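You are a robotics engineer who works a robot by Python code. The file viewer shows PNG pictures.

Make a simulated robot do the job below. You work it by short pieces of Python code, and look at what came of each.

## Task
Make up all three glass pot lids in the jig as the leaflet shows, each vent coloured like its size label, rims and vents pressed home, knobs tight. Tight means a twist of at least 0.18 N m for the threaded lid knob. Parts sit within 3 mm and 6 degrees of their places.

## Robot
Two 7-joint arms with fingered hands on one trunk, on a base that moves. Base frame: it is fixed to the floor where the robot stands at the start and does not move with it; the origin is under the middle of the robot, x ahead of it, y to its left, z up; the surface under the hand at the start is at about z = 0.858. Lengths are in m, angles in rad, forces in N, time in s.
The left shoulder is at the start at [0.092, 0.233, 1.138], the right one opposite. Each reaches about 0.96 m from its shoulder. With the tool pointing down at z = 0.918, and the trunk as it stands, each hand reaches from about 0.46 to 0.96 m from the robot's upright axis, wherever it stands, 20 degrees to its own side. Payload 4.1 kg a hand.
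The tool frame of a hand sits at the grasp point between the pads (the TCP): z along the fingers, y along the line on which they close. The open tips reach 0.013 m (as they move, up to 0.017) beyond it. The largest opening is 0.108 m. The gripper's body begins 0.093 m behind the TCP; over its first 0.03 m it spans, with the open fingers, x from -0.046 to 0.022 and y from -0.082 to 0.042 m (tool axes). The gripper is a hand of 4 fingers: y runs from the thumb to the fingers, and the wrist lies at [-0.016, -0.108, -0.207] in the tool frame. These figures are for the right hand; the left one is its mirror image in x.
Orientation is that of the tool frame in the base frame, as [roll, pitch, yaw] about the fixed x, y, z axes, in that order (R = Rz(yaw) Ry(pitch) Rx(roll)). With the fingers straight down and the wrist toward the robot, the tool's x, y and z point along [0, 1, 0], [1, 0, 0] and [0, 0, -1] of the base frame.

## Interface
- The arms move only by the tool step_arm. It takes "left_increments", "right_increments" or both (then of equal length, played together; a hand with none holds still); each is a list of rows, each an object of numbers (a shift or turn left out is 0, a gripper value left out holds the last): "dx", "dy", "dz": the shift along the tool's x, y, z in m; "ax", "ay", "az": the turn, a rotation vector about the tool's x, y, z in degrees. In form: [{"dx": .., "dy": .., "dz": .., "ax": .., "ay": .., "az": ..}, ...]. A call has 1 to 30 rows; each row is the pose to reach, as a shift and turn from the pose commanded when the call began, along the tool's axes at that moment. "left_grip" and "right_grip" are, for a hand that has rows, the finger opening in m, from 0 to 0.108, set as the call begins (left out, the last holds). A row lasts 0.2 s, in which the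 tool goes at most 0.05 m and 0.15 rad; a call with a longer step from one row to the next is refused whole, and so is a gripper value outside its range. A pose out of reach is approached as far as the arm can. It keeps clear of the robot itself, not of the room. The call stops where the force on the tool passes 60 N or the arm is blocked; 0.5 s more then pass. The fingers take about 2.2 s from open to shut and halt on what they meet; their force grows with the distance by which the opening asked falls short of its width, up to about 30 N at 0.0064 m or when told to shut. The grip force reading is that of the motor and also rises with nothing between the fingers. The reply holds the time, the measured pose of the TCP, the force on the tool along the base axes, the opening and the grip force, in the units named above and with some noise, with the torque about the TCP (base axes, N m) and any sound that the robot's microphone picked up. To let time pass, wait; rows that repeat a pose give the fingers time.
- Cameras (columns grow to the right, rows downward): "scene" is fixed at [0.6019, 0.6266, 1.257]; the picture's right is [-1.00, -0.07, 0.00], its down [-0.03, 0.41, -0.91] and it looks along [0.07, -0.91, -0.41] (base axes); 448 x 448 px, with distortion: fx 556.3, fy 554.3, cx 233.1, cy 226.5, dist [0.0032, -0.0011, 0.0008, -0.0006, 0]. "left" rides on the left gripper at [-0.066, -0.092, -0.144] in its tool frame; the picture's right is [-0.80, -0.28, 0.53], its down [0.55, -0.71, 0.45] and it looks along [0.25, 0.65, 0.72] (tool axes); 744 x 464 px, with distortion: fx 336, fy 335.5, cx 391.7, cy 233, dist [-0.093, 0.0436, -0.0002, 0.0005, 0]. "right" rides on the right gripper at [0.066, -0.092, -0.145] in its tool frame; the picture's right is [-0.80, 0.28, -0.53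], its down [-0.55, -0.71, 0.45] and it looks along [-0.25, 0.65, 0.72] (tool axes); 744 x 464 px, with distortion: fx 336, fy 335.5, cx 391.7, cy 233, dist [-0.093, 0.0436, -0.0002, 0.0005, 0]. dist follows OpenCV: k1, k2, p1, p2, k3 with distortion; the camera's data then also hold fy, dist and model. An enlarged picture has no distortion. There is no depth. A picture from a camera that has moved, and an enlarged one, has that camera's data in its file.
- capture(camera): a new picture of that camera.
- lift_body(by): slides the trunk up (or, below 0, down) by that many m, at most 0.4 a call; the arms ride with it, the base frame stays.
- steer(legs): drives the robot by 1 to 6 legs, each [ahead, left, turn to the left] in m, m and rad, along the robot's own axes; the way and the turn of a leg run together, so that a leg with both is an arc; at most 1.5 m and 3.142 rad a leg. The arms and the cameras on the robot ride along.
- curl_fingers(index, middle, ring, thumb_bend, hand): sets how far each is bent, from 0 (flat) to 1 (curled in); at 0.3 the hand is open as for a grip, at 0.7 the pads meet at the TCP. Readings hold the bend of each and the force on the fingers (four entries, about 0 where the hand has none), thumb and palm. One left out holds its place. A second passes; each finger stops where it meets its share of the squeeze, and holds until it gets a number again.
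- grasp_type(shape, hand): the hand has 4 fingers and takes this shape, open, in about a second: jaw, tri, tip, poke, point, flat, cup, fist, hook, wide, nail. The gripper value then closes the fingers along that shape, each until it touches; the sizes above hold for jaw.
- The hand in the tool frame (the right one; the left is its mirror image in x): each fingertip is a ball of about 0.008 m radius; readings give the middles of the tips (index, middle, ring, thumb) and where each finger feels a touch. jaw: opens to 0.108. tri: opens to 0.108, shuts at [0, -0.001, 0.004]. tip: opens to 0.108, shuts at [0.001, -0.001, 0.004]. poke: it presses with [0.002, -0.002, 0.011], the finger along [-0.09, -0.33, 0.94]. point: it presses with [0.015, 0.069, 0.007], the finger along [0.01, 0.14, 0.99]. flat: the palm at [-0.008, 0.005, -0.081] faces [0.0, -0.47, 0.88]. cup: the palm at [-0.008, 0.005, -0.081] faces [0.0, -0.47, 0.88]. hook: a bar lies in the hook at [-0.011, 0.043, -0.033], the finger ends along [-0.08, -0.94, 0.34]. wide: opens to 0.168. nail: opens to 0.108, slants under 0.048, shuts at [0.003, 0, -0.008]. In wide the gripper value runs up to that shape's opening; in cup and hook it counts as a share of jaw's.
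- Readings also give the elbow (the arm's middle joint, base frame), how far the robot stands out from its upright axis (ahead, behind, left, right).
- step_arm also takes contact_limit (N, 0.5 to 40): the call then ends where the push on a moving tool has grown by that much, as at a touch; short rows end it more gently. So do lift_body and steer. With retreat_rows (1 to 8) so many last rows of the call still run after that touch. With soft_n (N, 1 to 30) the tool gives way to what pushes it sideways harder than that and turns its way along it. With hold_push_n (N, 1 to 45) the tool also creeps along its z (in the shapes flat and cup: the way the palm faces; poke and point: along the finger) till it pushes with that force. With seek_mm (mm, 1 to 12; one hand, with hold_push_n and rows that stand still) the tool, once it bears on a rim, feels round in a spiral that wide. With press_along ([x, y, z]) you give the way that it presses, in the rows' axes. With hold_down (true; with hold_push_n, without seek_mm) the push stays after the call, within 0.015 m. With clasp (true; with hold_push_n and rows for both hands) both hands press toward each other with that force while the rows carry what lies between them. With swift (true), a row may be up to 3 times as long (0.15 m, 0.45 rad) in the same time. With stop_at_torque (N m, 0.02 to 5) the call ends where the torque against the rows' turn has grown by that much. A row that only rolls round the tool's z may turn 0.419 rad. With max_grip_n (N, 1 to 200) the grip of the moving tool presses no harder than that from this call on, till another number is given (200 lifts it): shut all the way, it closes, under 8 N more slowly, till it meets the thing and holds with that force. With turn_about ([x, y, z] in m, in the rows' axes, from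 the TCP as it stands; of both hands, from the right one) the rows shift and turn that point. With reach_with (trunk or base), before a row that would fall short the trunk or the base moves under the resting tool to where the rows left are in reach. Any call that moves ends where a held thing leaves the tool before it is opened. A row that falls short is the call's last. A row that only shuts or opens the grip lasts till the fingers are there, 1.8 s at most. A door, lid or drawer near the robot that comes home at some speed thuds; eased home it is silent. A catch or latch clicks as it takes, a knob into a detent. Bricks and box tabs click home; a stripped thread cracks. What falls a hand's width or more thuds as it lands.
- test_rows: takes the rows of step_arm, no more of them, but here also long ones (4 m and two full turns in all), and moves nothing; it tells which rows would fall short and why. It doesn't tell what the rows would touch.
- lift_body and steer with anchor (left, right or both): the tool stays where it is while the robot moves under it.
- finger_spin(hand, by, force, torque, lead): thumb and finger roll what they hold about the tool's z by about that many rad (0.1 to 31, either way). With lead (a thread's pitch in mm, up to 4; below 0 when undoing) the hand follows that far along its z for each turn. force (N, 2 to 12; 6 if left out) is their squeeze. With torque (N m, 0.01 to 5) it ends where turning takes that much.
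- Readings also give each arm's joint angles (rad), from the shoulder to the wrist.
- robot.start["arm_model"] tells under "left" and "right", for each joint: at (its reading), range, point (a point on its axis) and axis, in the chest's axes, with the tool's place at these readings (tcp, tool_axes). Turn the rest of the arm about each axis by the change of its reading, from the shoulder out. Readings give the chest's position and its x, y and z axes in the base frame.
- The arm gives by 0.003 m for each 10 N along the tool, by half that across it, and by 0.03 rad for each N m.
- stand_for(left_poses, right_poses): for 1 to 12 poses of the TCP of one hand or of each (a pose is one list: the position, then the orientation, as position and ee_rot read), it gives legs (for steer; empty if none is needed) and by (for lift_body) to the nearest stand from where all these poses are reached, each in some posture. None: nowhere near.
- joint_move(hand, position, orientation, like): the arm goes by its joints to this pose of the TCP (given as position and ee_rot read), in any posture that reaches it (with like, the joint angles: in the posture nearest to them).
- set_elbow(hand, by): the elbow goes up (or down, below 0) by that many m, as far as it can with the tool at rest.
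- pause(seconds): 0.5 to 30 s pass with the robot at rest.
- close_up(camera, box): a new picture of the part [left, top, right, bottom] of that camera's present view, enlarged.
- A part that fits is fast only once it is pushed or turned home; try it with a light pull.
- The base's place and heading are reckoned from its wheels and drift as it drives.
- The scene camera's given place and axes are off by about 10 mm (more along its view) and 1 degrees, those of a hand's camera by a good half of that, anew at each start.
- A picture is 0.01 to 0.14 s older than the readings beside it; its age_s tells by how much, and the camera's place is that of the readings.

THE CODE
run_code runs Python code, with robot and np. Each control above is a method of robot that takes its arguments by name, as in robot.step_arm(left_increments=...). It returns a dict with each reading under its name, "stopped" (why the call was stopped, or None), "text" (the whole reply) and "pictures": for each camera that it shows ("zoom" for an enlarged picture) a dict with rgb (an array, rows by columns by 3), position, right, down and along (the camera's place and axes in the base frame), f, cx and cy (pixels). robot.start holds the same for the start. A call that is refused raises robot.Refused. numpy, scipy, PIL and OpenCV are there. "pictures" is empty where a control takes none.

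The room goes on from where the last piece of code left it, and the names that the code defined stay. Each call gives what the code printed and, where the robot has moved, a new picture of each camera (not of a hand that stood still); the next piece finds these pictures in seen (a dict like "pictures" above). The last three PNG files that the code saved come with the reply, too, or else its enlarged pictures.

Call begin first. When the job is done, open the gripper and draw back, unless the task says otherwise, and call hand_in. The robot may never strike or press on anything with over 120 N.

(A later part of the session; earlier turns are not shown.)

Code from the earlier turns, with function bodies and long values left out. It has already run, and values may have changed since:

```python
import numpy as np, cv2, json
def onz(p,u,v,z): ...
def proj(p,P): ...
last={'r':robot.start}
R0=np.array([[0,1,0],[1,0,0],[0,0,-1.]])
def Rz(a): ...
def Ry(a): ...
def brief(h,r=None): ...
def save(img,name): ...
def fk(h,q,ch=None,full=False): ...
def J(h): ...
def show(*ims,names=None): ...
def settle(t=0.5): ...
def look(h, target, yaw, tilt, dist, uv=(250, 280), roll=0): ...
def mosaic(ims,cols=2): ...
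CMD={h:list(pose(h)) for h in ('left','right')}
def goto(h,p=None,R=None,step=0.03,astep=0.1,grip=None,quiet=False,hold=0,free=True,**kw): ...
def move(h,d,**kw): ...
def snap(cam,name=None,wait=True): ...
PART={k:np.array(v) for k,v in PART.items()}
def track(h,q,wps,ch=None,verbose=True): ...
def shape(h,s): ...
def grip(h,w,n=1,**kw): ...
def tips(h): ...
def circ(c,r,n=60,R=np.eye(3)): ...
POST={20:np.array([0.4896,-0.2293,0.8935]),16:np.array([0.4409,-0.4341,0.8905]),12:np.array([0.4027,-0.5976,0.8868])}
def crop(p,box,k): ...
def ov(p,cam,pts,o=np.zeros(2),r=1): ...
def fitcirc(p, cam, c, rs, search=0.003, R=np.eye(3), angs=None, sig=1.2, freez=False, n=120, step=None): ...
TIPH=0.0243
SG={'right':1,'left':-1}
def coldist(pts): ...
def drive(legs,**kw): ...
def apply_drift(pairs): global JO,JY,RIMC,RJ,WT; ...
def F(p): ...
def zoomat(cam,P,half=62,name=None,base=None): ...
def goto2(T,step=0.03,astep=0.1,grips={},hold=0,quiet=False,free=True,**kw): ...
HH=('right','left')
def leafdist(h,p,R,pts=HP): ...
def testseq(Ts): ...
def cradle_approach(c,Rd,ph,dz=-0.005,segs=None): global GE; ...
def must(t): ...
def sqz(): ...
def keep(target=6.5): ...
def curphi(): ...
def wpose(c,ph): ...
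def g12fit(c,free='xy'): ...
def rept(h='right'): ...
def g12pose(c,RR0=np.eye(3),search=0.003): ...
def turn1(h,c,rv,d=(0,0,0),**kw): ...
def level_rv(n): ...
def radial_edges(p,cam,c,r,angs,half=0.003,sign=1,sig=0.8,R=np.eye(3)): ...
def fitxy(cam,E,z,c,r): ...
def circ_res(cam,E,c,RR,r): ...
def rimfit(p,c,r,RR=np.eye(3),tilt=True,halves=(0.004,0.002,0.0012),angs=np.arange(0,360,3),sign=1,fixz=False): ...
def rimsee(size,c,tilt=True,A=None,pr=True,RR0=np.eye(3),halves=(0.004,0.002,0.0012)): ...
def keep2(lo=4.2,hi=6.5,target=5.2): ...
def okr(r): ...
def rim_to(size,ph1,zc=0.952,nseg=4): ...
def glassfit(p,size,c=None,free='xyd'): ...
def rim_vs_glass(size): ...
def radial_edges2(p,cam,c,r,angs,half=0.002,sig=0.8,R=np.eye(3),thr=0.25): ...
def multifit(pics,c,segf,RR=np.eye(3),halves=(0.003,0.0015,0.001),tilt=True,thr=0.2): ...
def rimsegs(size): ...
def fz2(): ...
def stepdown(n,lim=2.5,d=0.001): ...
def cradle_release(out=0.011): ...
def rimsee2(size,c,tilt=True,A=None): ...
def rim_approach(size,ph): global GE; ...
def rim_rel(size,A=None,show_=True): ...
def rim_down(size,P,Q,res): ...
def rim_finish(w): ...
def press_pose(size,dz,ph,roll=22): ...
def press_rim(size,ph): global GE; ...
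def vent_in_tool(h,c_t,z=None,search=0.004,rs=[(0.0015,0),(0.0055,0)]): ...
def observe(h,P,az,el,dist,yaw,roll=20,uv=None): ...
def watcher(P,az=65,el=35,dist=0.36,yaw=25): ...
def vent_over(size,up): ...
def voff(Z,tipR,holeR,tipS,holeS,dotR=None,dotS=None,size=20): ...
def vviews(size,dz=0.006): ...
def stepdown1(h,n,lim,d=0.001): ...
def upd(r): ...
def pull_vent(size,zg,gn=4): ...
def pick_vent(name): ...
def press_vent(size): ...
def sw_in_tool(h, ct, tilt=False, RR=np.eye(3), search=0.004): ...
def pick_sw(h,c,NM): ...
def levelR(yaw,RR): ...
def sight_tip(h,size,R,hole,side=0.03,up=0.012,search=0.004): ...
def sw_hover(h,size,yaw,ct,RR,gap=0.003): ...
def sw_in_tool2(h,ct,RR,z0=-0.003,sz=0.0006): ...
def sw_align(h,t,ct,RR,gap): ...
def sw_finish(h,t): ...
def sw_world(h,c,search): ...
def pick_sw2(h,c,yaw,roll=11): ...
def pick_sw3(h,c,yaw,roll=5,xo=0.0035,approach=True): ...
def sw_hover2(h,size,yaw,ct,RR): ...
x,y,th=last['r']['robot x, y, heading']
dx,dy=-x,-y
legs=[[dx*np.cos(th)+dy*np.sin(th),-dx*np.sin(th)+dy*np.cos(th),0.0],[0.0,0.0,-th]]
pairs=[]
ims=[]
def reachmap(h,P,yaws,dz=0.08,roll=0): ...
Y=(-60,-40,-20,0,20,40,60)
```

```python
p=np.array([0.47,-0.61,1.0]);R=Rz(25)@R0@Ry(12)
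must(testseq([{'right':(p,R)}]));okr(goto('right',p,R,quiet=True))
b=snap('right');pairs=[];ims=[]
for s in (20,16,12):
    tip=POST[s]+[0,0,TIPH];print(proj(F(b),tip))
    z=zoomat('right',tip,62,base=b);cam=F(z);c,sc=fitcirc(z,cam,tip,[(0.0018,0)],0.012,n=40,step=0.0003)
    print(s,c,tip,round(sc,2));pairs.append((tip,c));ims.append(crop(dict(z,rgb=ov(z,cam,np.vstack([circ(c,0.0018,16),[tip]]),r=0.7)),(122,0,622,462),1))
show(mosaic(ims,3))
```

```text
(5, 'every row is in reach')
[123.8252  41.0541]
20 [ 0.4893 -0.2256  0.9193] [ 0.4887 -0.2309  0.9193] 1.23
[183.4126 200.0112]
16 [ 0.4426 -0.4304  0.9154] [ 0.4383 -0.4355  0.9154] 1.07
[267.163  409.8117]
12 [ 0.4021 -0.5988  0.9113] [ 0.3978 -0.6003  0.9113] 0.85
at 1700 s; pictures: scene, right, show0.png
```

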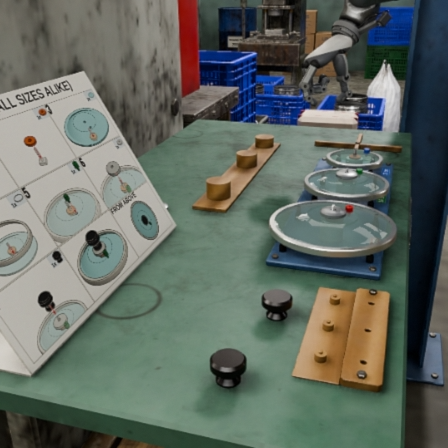

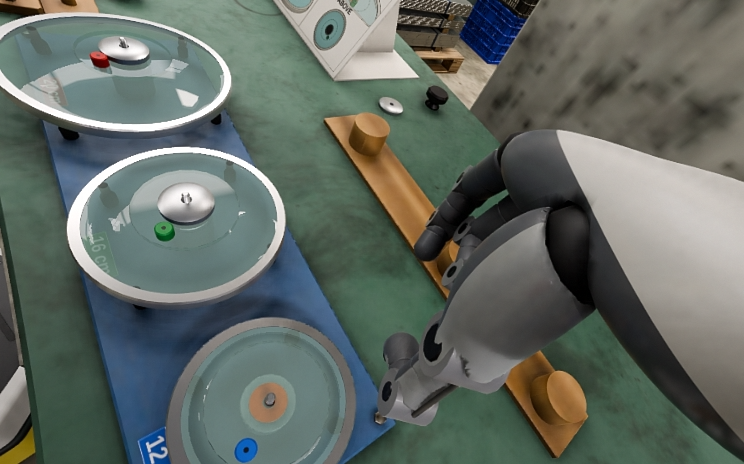

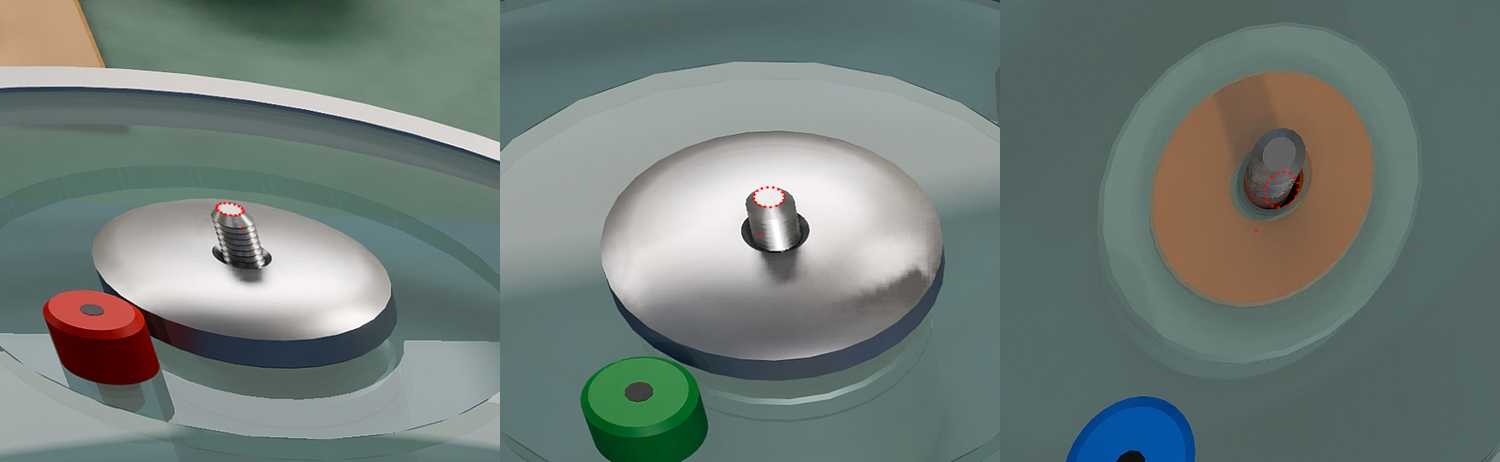

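```python
g=onz(cam,401,154,tip[2]);c,sc=fitcirc(z,cam,g,[(0.0018,0)],0.0006,n=40);print(c,sc);pairs[2]=(tip,c)
apply_drift(pairs);print(POST,PART['wb'],PART['k3'])
Rl=Rz(-30)@R0;okr(goto('right',[0.70,-0.46,1.02],Rl,quiet=True))
ct,RR=pick_sw3('right',PART['wb'],-30)
```

```text
[ 0.404  -0.5957  0.9113] 0.6839046478271484
drift 0.8613922578932346 [-0.0026 -0.0017  0.    ]
{20: array([ 0.4895, -0.2252,  0.895 ]), 16: array([ 0.4422, -0.4306,  0.8911]), 12: array([ 0.4042, -0.5959,  0.887 ])} [ 0.8053 -0.363   0.858 ] [ 0.8802 -0.3848  0.878 ]
leaflet [np.float64(0.078), np.float64(0.069), np.float64(0.058)]
(4, 'every row is in reach')
  washer [ 0.8054 -0.3647  0.855 ] r 0.021 hole diff [-0.1  0.1] 0.86 0.03 74
  washer [ 0.8051 -0.3646  0.855 ] r 0.0211 hole diff [-0.   0.2] 0.91 0.03 67
   0.8535 [-0.41, -0.04, -0.18]
   0.8528 [0.03, -0.01, -0.01]
   0.8521 [0.19, 0.08, 0.12]
   0.8514 [0.0, 0.0, 0.32]
   0.8507 [0.06, -0.21, 0.74]
   0.85 [-0.67, -0.52, 2.25]
  F [-0.67, -0.52, 2.25] w 0.0474 gf 0.2 ff [2.8, 0.1, 0.1, 0.1, 0.1, 0.0]
     index tip [-0.1 30.9 -8.2] touch [ 5.  29.3  1.7] rel [ 5.1 -1.6  9.9]
  F [-0.29, -1.04, 3.05] w 0.0344 gf 5.1 ff [4.6, 0.0, 0.0, 0.1, 3.9, 0.1]
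     index tip [ 1.3 23.5 -7.7] touch [ 0.7 19.8 -4. ] rel [-0.6 -3.7  3.7]
     thumb tip [ -1.4 -26.2  -8.9] touch [ -0.4 -20.   -5.5] rel [1.  6.2 3.4]
  F [0.14, 0.12, 0.02] w 0.031 gf 4.8 ff [3.7, 0.1, 0.0, 0.1, 3.6, 0.0]
     index tip [ 1.1 23.4 -7.4] touch [-4.  20.7 -0.1] rel [-5.1 -2.7  7.3]
     thumb tip [ -1.1 -25.   -8.4] touch [ -6.  -20.1  -1.3] rel [-4.9  4.9  7.1]
  washer in tool [-2.8   1.16 -1.51] tilt [-8.1  0.2] score 1.01 res 0.28 [34, 33]
  F [0.04, 0.12, -0.12] w 0.0323 gf 5.0 ff [4.3, 0.0, 0.0, 0.1, 4.2, 0.1]
     index tip [ 1.1 23.4 -7.4] touch [-2.7 19.1 -1.1] rel [-3.8 -4.3  6.3]
     thumb tip [ -0.9 -25.4  -8.6] touch [ -5.9 -19.9  -0.6] rel [-5.   5.5  8. ]
  washer in tool [-2.66  1.09 -1.88] tilt [-8.2 -0.2] score 1.03 res 0.29 [34, 32]
at 1728 s; pictures: scene, right, show0.png
```

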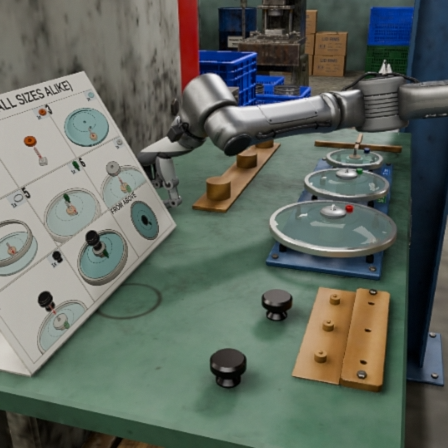

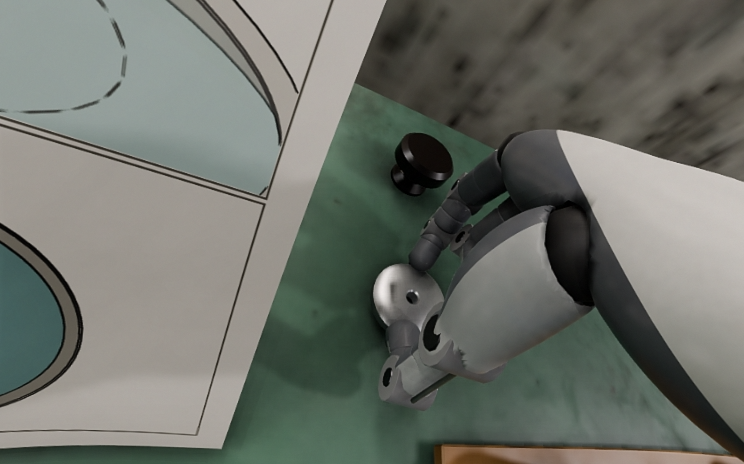

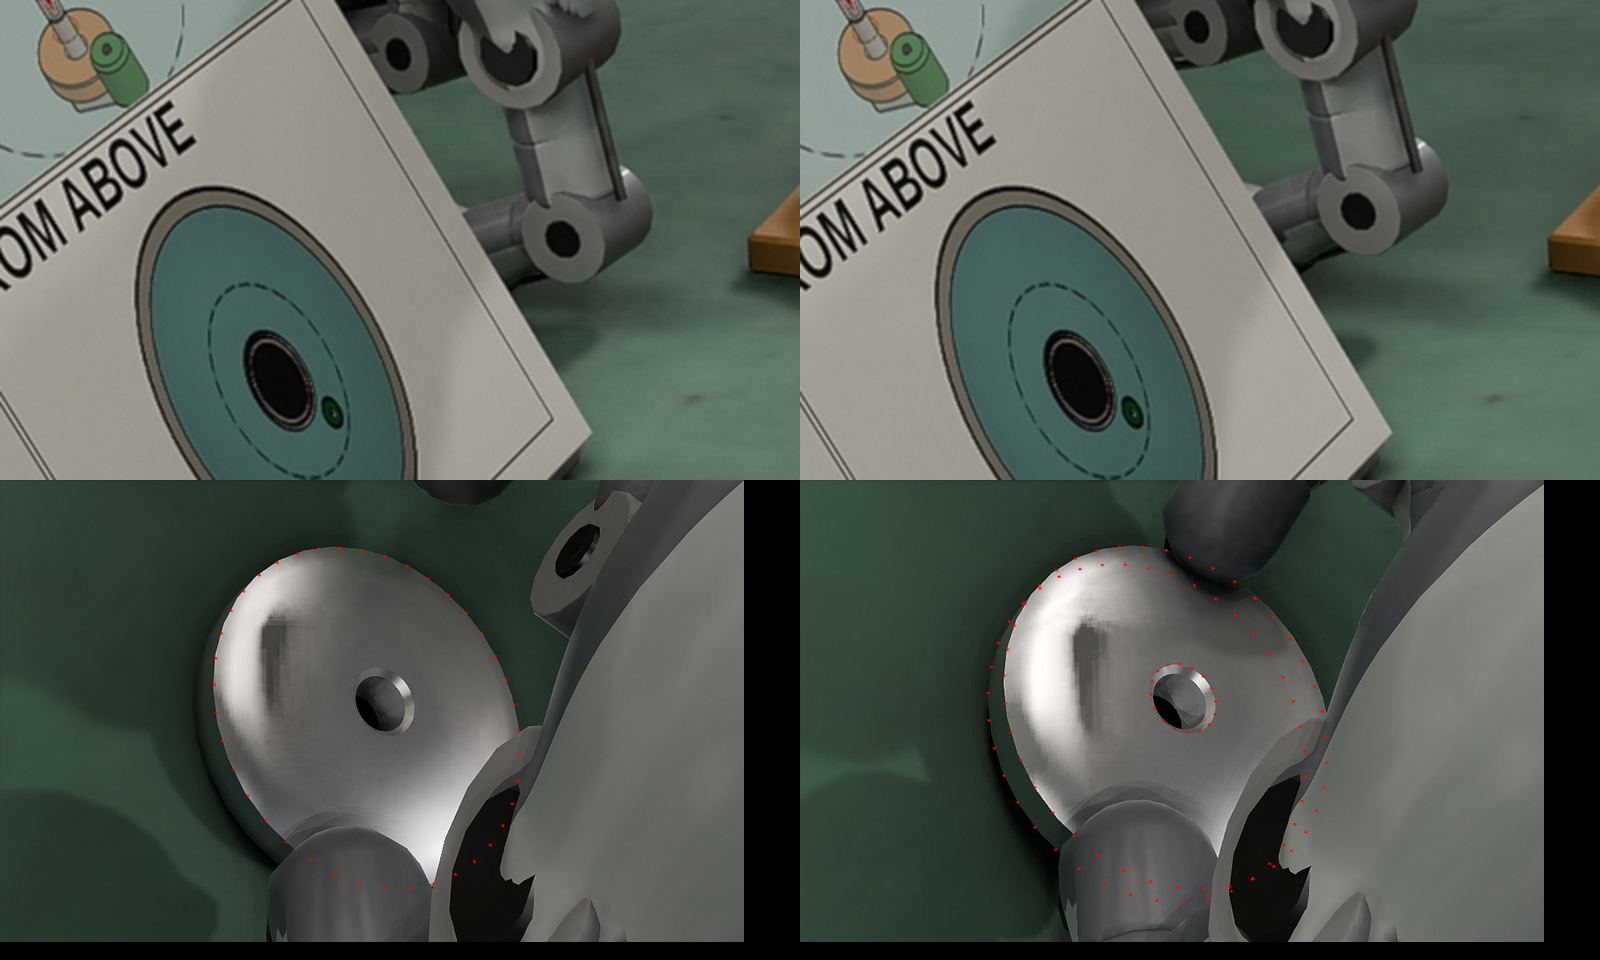

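```python
move('right',[-0.01,-0.01,0.11],step=0.012,quiet=True)
t,ct,RR,ss=sw_hover2('right',12,-35,ct,RR)
```

```text
(8, 'every row is in reach')
  tip [ 0.4038 -0.5972  0.9119] vs [ 0.4042 -0.5959  0.9113] score 0.91 [[23.0, 1.1, 17.9], [23.1, 1.1, 17.9]]
  washer in tool [-2.61  1.22 -1.26] tilt [-16.4   0.5] score 0.81 res 0.3 [34, 35]
  washer in tool [-2.6   1.22 -1.21] tilt [-17.1   0.5] score 0.99 res 0.33 [34, 34]
  hole-tip [-0. -0.  3.] world tilt [-0.4 -0.6]
at 1742 s; pictures: scene, right, show0.png, show1.png
```

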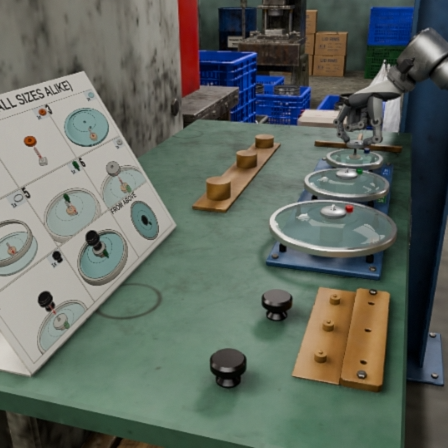

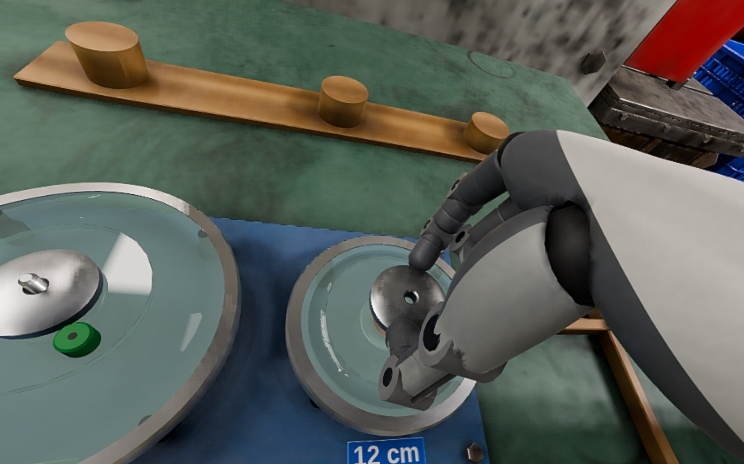

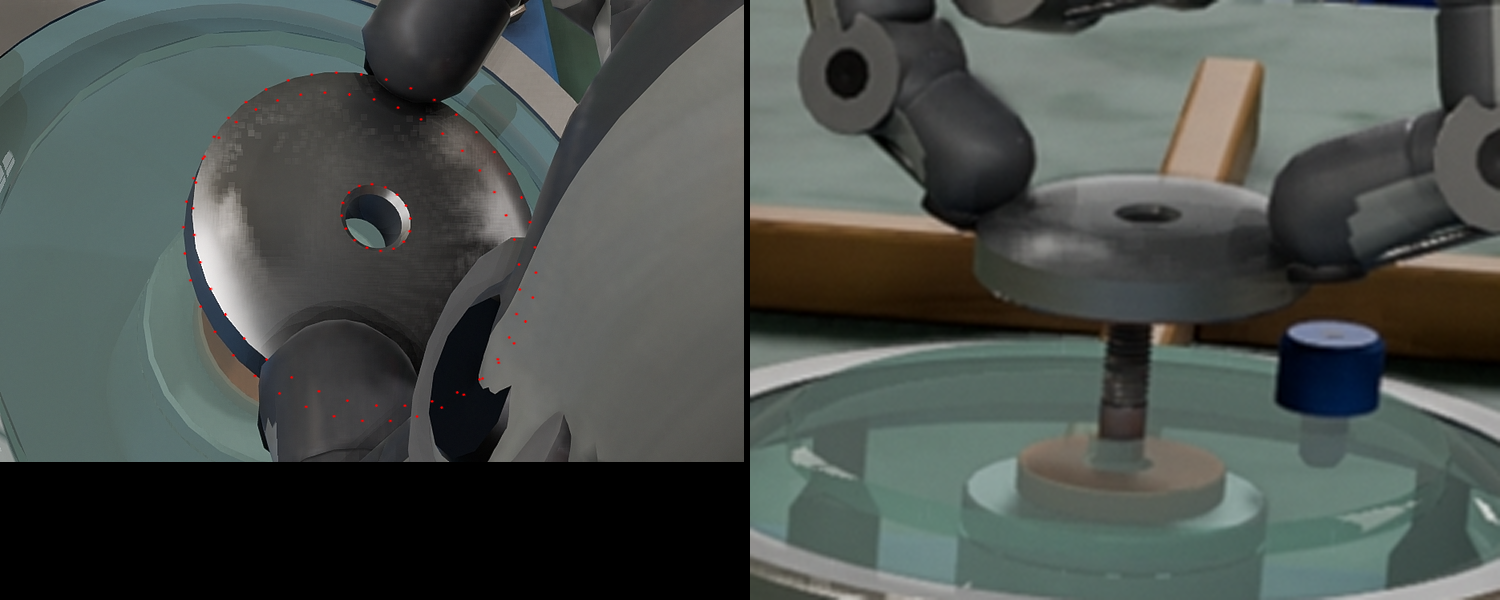

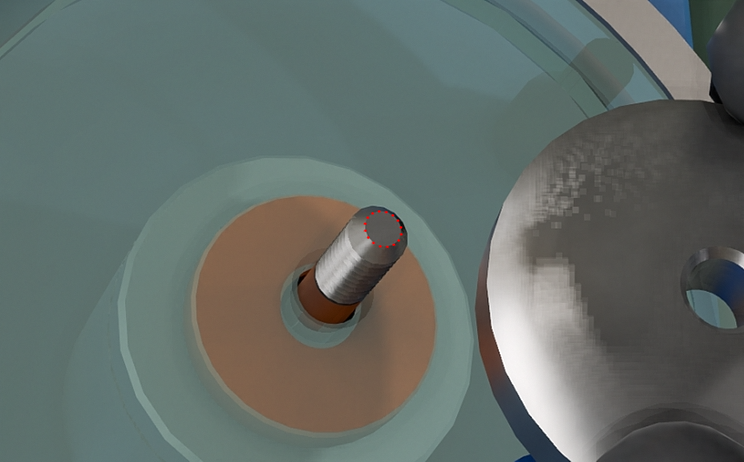

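```python
cp=F(snap('right',wait=False))['position'];u=(t-cp)[:2];u/=u[0];d=np.r_[u*0.0012,0];print(d)
move('right',d,step=0.001,quiet=True,free=False);z0=CMD['right'][0][2]
r=move('right',[0,0,-0.014],step=0.001,free=False,contact_limit=1.8);settle();dn=z0-CMD['right'][0][2];print('down',dn)
ct2,RR2,im=sw_in_tool2('right',ct,RR,z0=ct[2]);s=zoomat('scene',t,38);show(mosaic([im,crop(s,(99,124,349,324),3)]))
```

```text
[ 0.0012 -0.0015  0.    ]
  ! ["stopped in row 9 (right hand): the force on the tool changed by as much as was asked; the commanded pose now lies on the row's line, as far along as the tool got"]
right t 1744.6 pos [0.4059, -0.5955, 0.9131] rpy [-179.3  -16.6   54.8] F [0.5, 0.4, -0.9] T [-0.03, 0.0, -0.01] w 0.0324 gf 4.8 ff [3.7, 0.0, 0.0, 0.0, 4.6, 0.1] stop stopped in row 9 (right hand): the force on the tool changed by as much as was asked; the commanded pose now lies on the row's line, as far along as the tool got
down 0.006404051298348756
  washer in tool [-2.57  0.98 -1.33] tilt [-15.8   0.8] score 1.02 res 0.31 [34, 33]
at 1745 s; pictures: scene, right, show0.png
```

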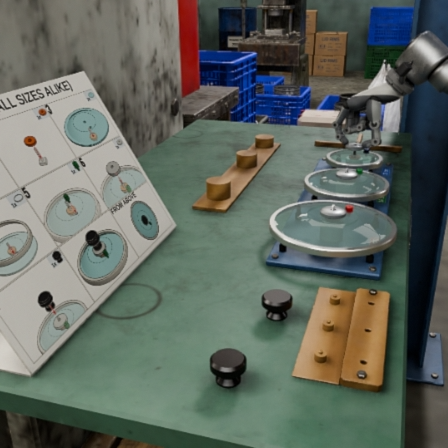

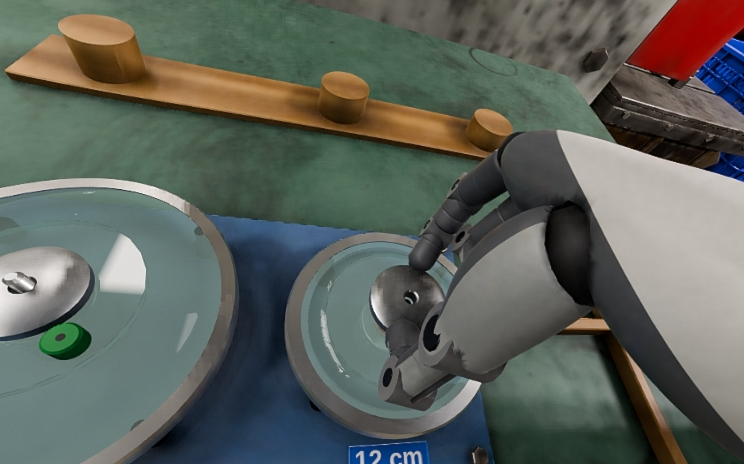

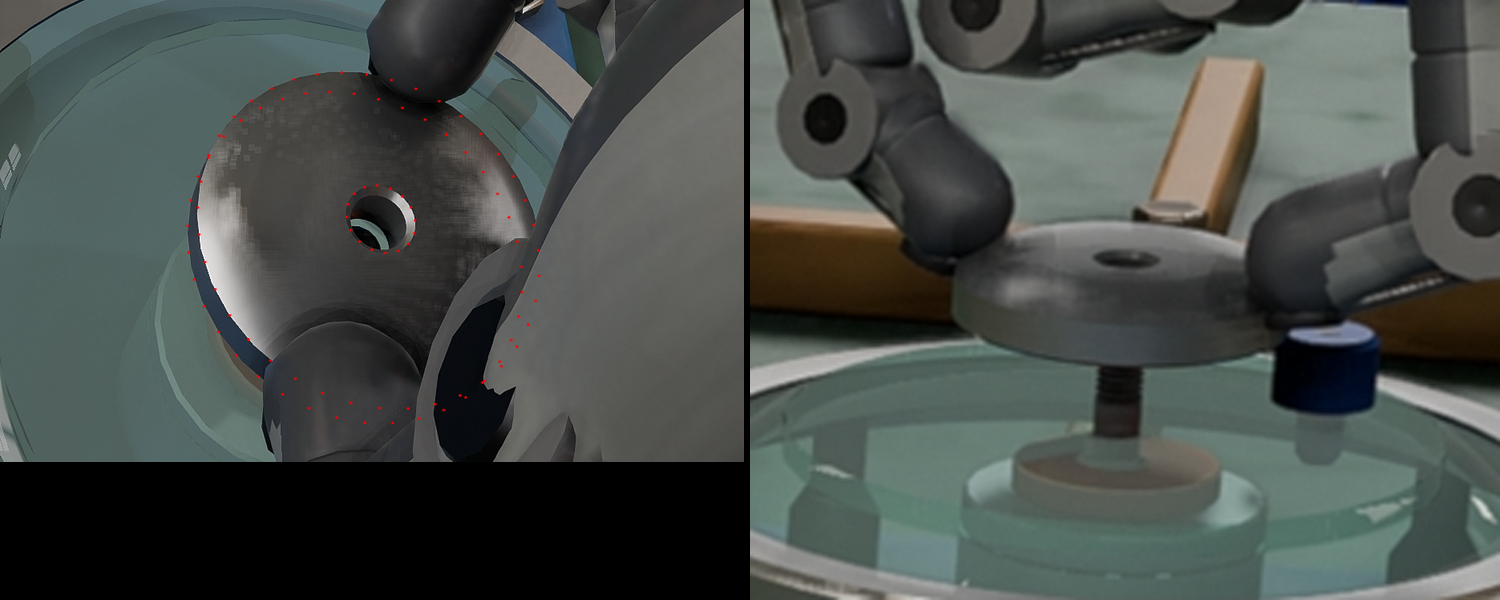

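```python
move('right',-d*0.65,step=0.001,quiet=True,free=False);settle();print(last['r']['right_mean force']);z0=CMD['right'][0][2]
r=move('right',[0,0,-0.008],step=0.001,free=False,contact_limit=2.0);settle();dn=z0-CMD['right'][0][2];print('down',dn)
ct2,RR2,im=sw_in_tool2('right',ct,RR,z0=ct[2]);s=zoomat('scene',t,38);show(mosaic([im,crop(s,(99,124,349,324),3)]))
```

```text
[0.05, -0.21, -0.29]
right t 1748.8 pos [0.4048, -0.5951, 0.9048] rpy [-179.3  -16.6   54.8] F [0.2, 0.2, -0.6] T [0.01, -0.02, -0.03] w 0.0324 gf 5.4 ff [4.5, 0.0, 0.1, 0.0, 3.9, 0.0] stop None
down 0.008000000000000007
  washer in tool [-2.6   1.14 -1.2 ] tilt [-16.    0.8] score 1.12 res 0.32 [34, 34]
at 1749 s; pictures: scene, right, show0.png
```

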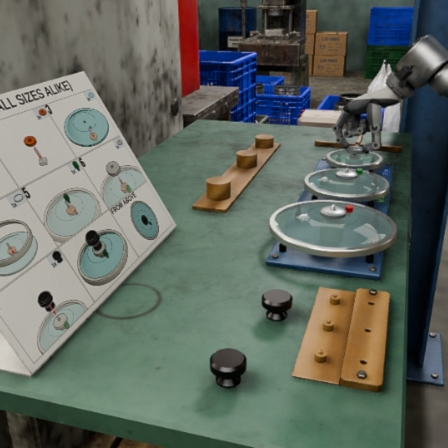

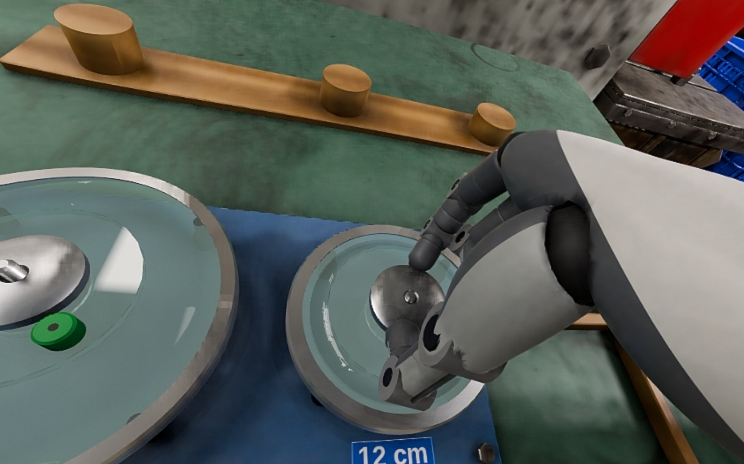

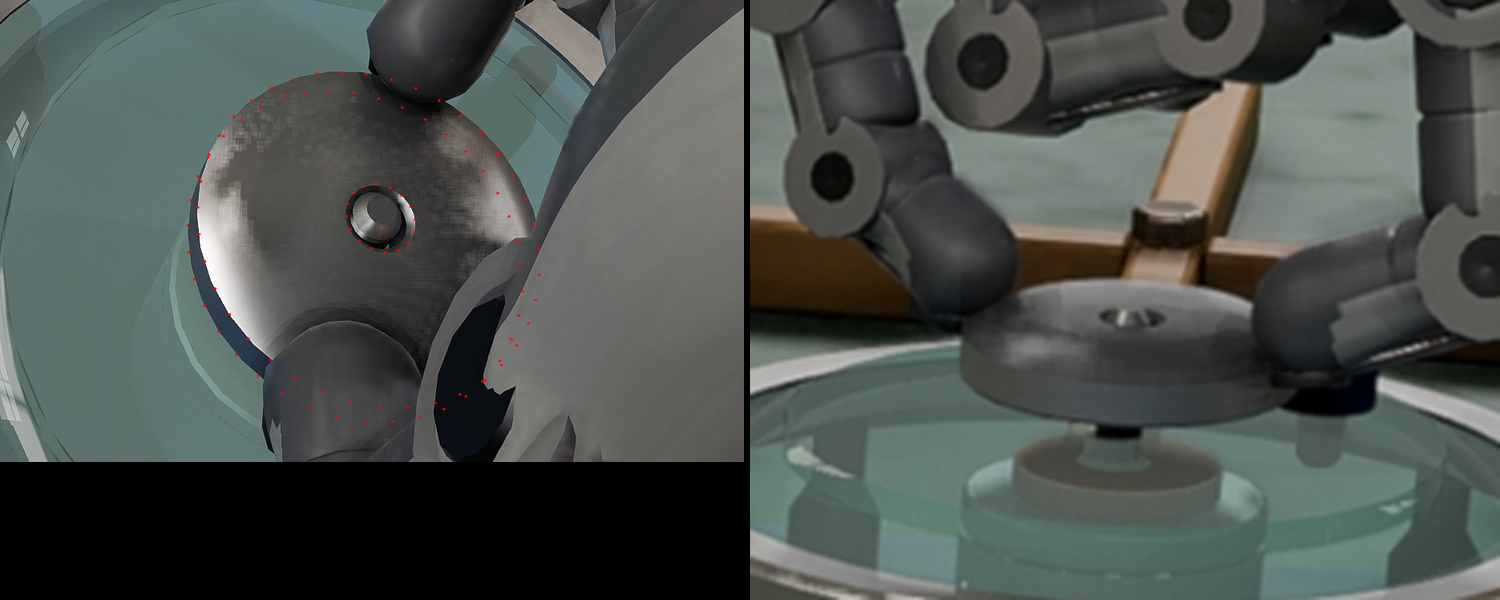

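```python
sw_finish('right',t)
```

```text
! ["stopped in row 9 (right hand): the force on the tool changed by as much as was asked; the commanded pose now lies on the row's line, as far along as the tool got"]
right t 1751.7 pos [0.4061, -0.5952, 0.8989] rpy [-179.3  -16.6   54.8] F [-0.5, 1.4, 0.9] T [-0.03, 0.01, -0.01] w 0.0324 gf 5.0 ff [4.2, 0.0, 0.0, 0.0, 4.5, 0.1] stop stopped in row 9 (right hand): the force on the tool changed by as much as was asked; the commanded pose now lies on the row's line, as far along as the tool got
down 0.006199999999999983
  F [-0.36, 0.08, -0.49] w 0.0476 gf 0.1 ff [0.0, 0.0, 0.0, 0.0, 0.0, 0.0]
at 1759 s; pictures: scene, right, show0.png
```

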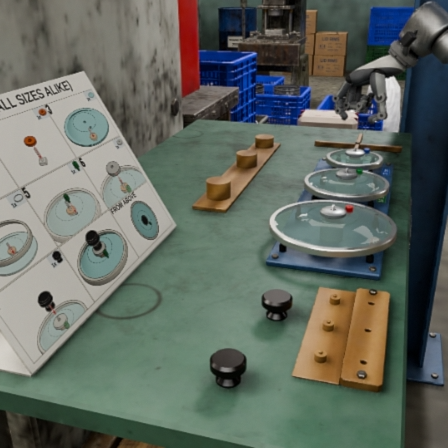

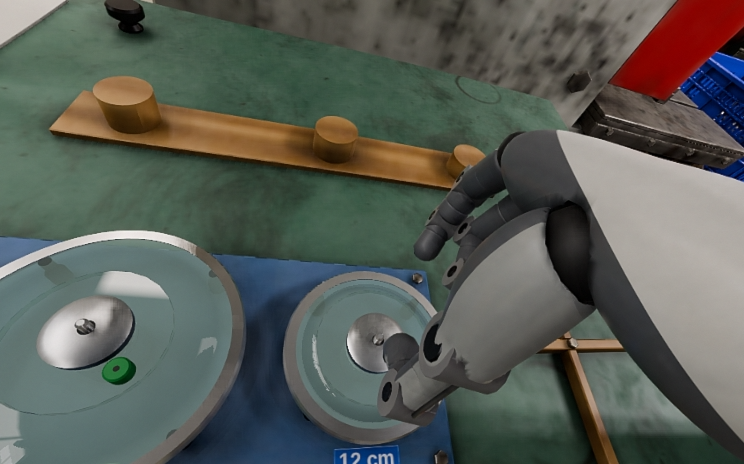

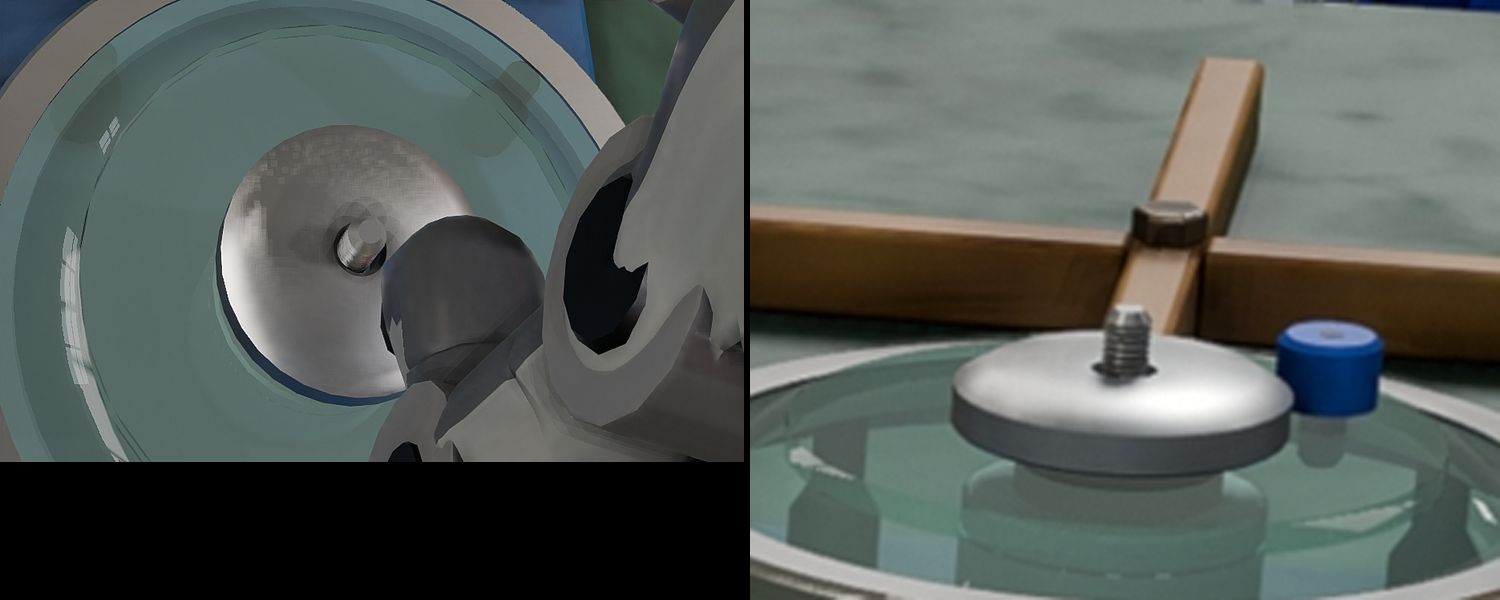

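```python
okr(goto('right',[0.55,-0.62,1.03],Rz(-20)@R0,quiet=True))
shape('left','tri');grip('left',0.06,n=3,max_grip_n=200);settle();print((tips('left')*1000).round(1).tolist())
c=np.r_[PART['k1'][:2],0.878];Rk=Rz(0)@R0
s=zoomat('scene',c-[0,0,0.014],38);s2=zoomat('scene',PART['k2']-[0,0,0.014],38)
seq=[{'left':(c+[0,0,0.14],Rk)},{'left':(c+[0,0,0.035],Rk)}];must(testseq(seq+[{'left':(c-[0,0,0.006],Rk)}]))
okr(goto2(seq[0],quiet=True));okr(goto2(seq[1],step=0.015,quiet=True))
z=zoomat('left',c-[0,0,0.008],80,base=snap('left'));show(mosaic([crop(s,(0,0,448,448),2),crop(s2,(0,0,448,448),2)]),z)
```

```text
[[-9.5, 37.0, 3.7], [9.7, 37.8, 3.6], [27.0, -7.6, -60.1], [4.3, -37.1, 3.1]]
(9, 'every row is in reach')
at 1770 s; pictures: scene, right, left, show0.png, show1.png
```

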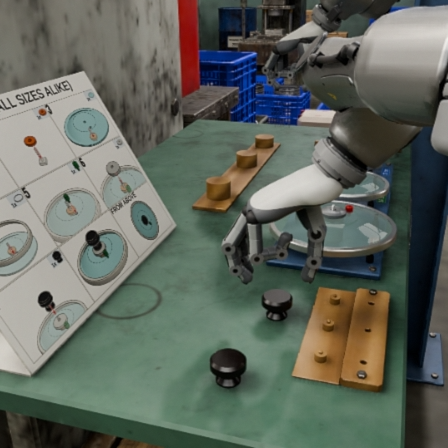

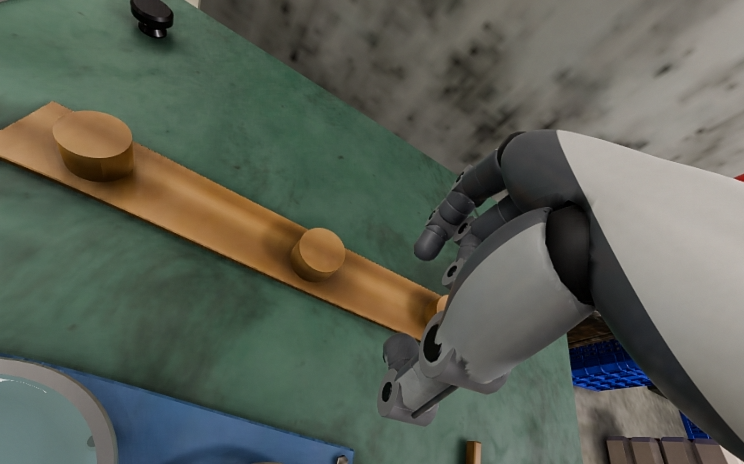

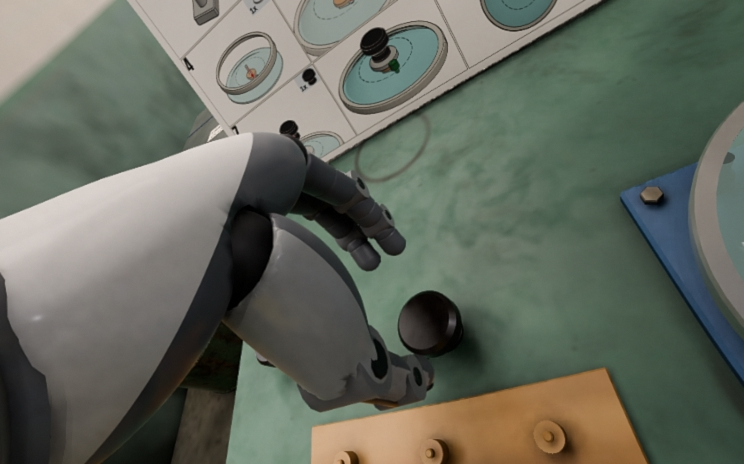

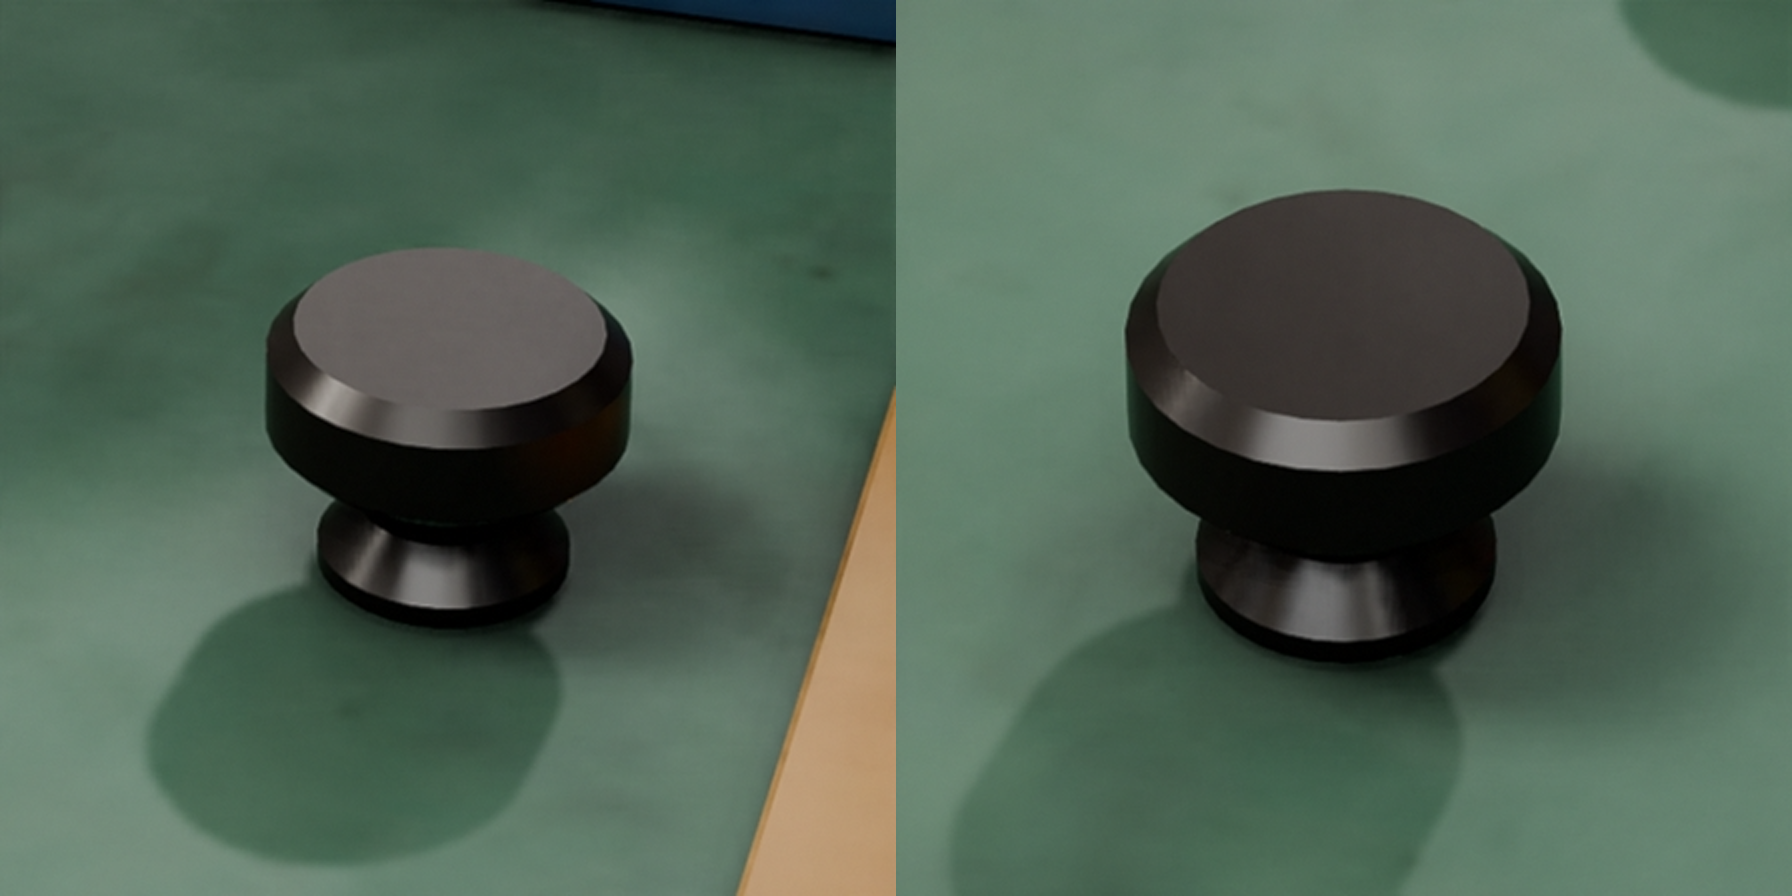

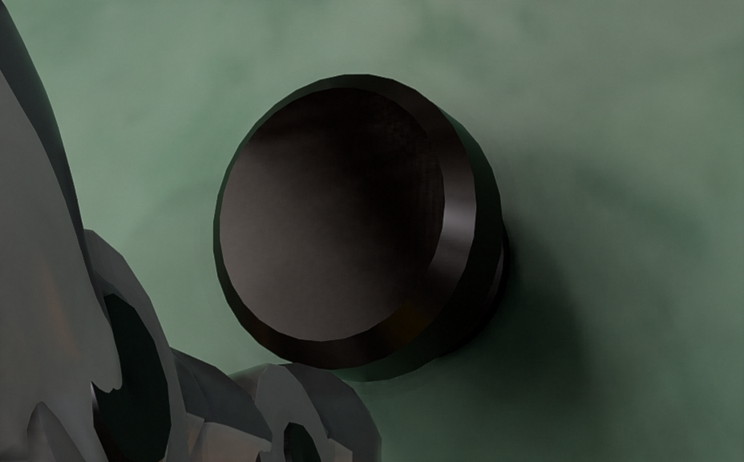

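```python
S=crop(s,(0,0,448,448),2);cs=F(S);cam=F(z)
def fitr(p,cam,c,r,angs=np.arange(0,360,4),hs=(0.003,0.001)):
    x=[c[0],c[1],r]
    for hf in hs:
        E=radial_edges2(p,cam,np.array([x[0],x[1],c[2]]),x[2],angs,hf,thr=0.1);x,e,n=fitxy(cam,E,c[2],x,x[2])
    return x,round(e,3),n
for zt in (0.878,0.880):
    g=onz(cs,450,328,zt);print('scene top',zt,fitr(S,cs,g,0.017,hs=(0.001,)))
    g=onz(cam,332,214,zt);print('left top',zt,fitr(z,cam,g,0.017,hs=(0.001,)))
g=onz(cs,443,563,0.850);print('scene foot',fitr(S,cs,g,0.014,np.arange(50,130,2),hs=(0.001,)),g)
for zt in (0.878,0.880):
    g=onz(cs,450,328,zt);m=np.vstack([circ(g,0.017,40),circ(g-[0,0,0.003],0.020,40),circ(g-[0,0,0.012],0.020,40),circ(np.r_[g[:2],0.850],0.014,40)]);save(ov(S,cs,m,r=0.8),'k%d'%(zt*1000))
```

```text
scene top 0.878 (array([ 0.58  , -0.0085,  0.0171]), np.float64(0.047), 86)
left top 0.878 (array([ 0.5815, -0.004 ,  0.0172]), np.float64(0.032), 65)
scene top 0.88 (array([ 0.58  , -0.0051,  0.0171]), np.float64(0.043), 87)
left top 0.88 (array([ 0.5805, -0.0047,  0.017 ]), np.float64(0.023), 58)
scene foot (array([ 0.5798, -0.0043,  0.0142]), np.float64(0.0), 1) [ 0.5799 -0.0045  0.85  ]
at 1770 s; pictures: k878.png, k880.png
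```

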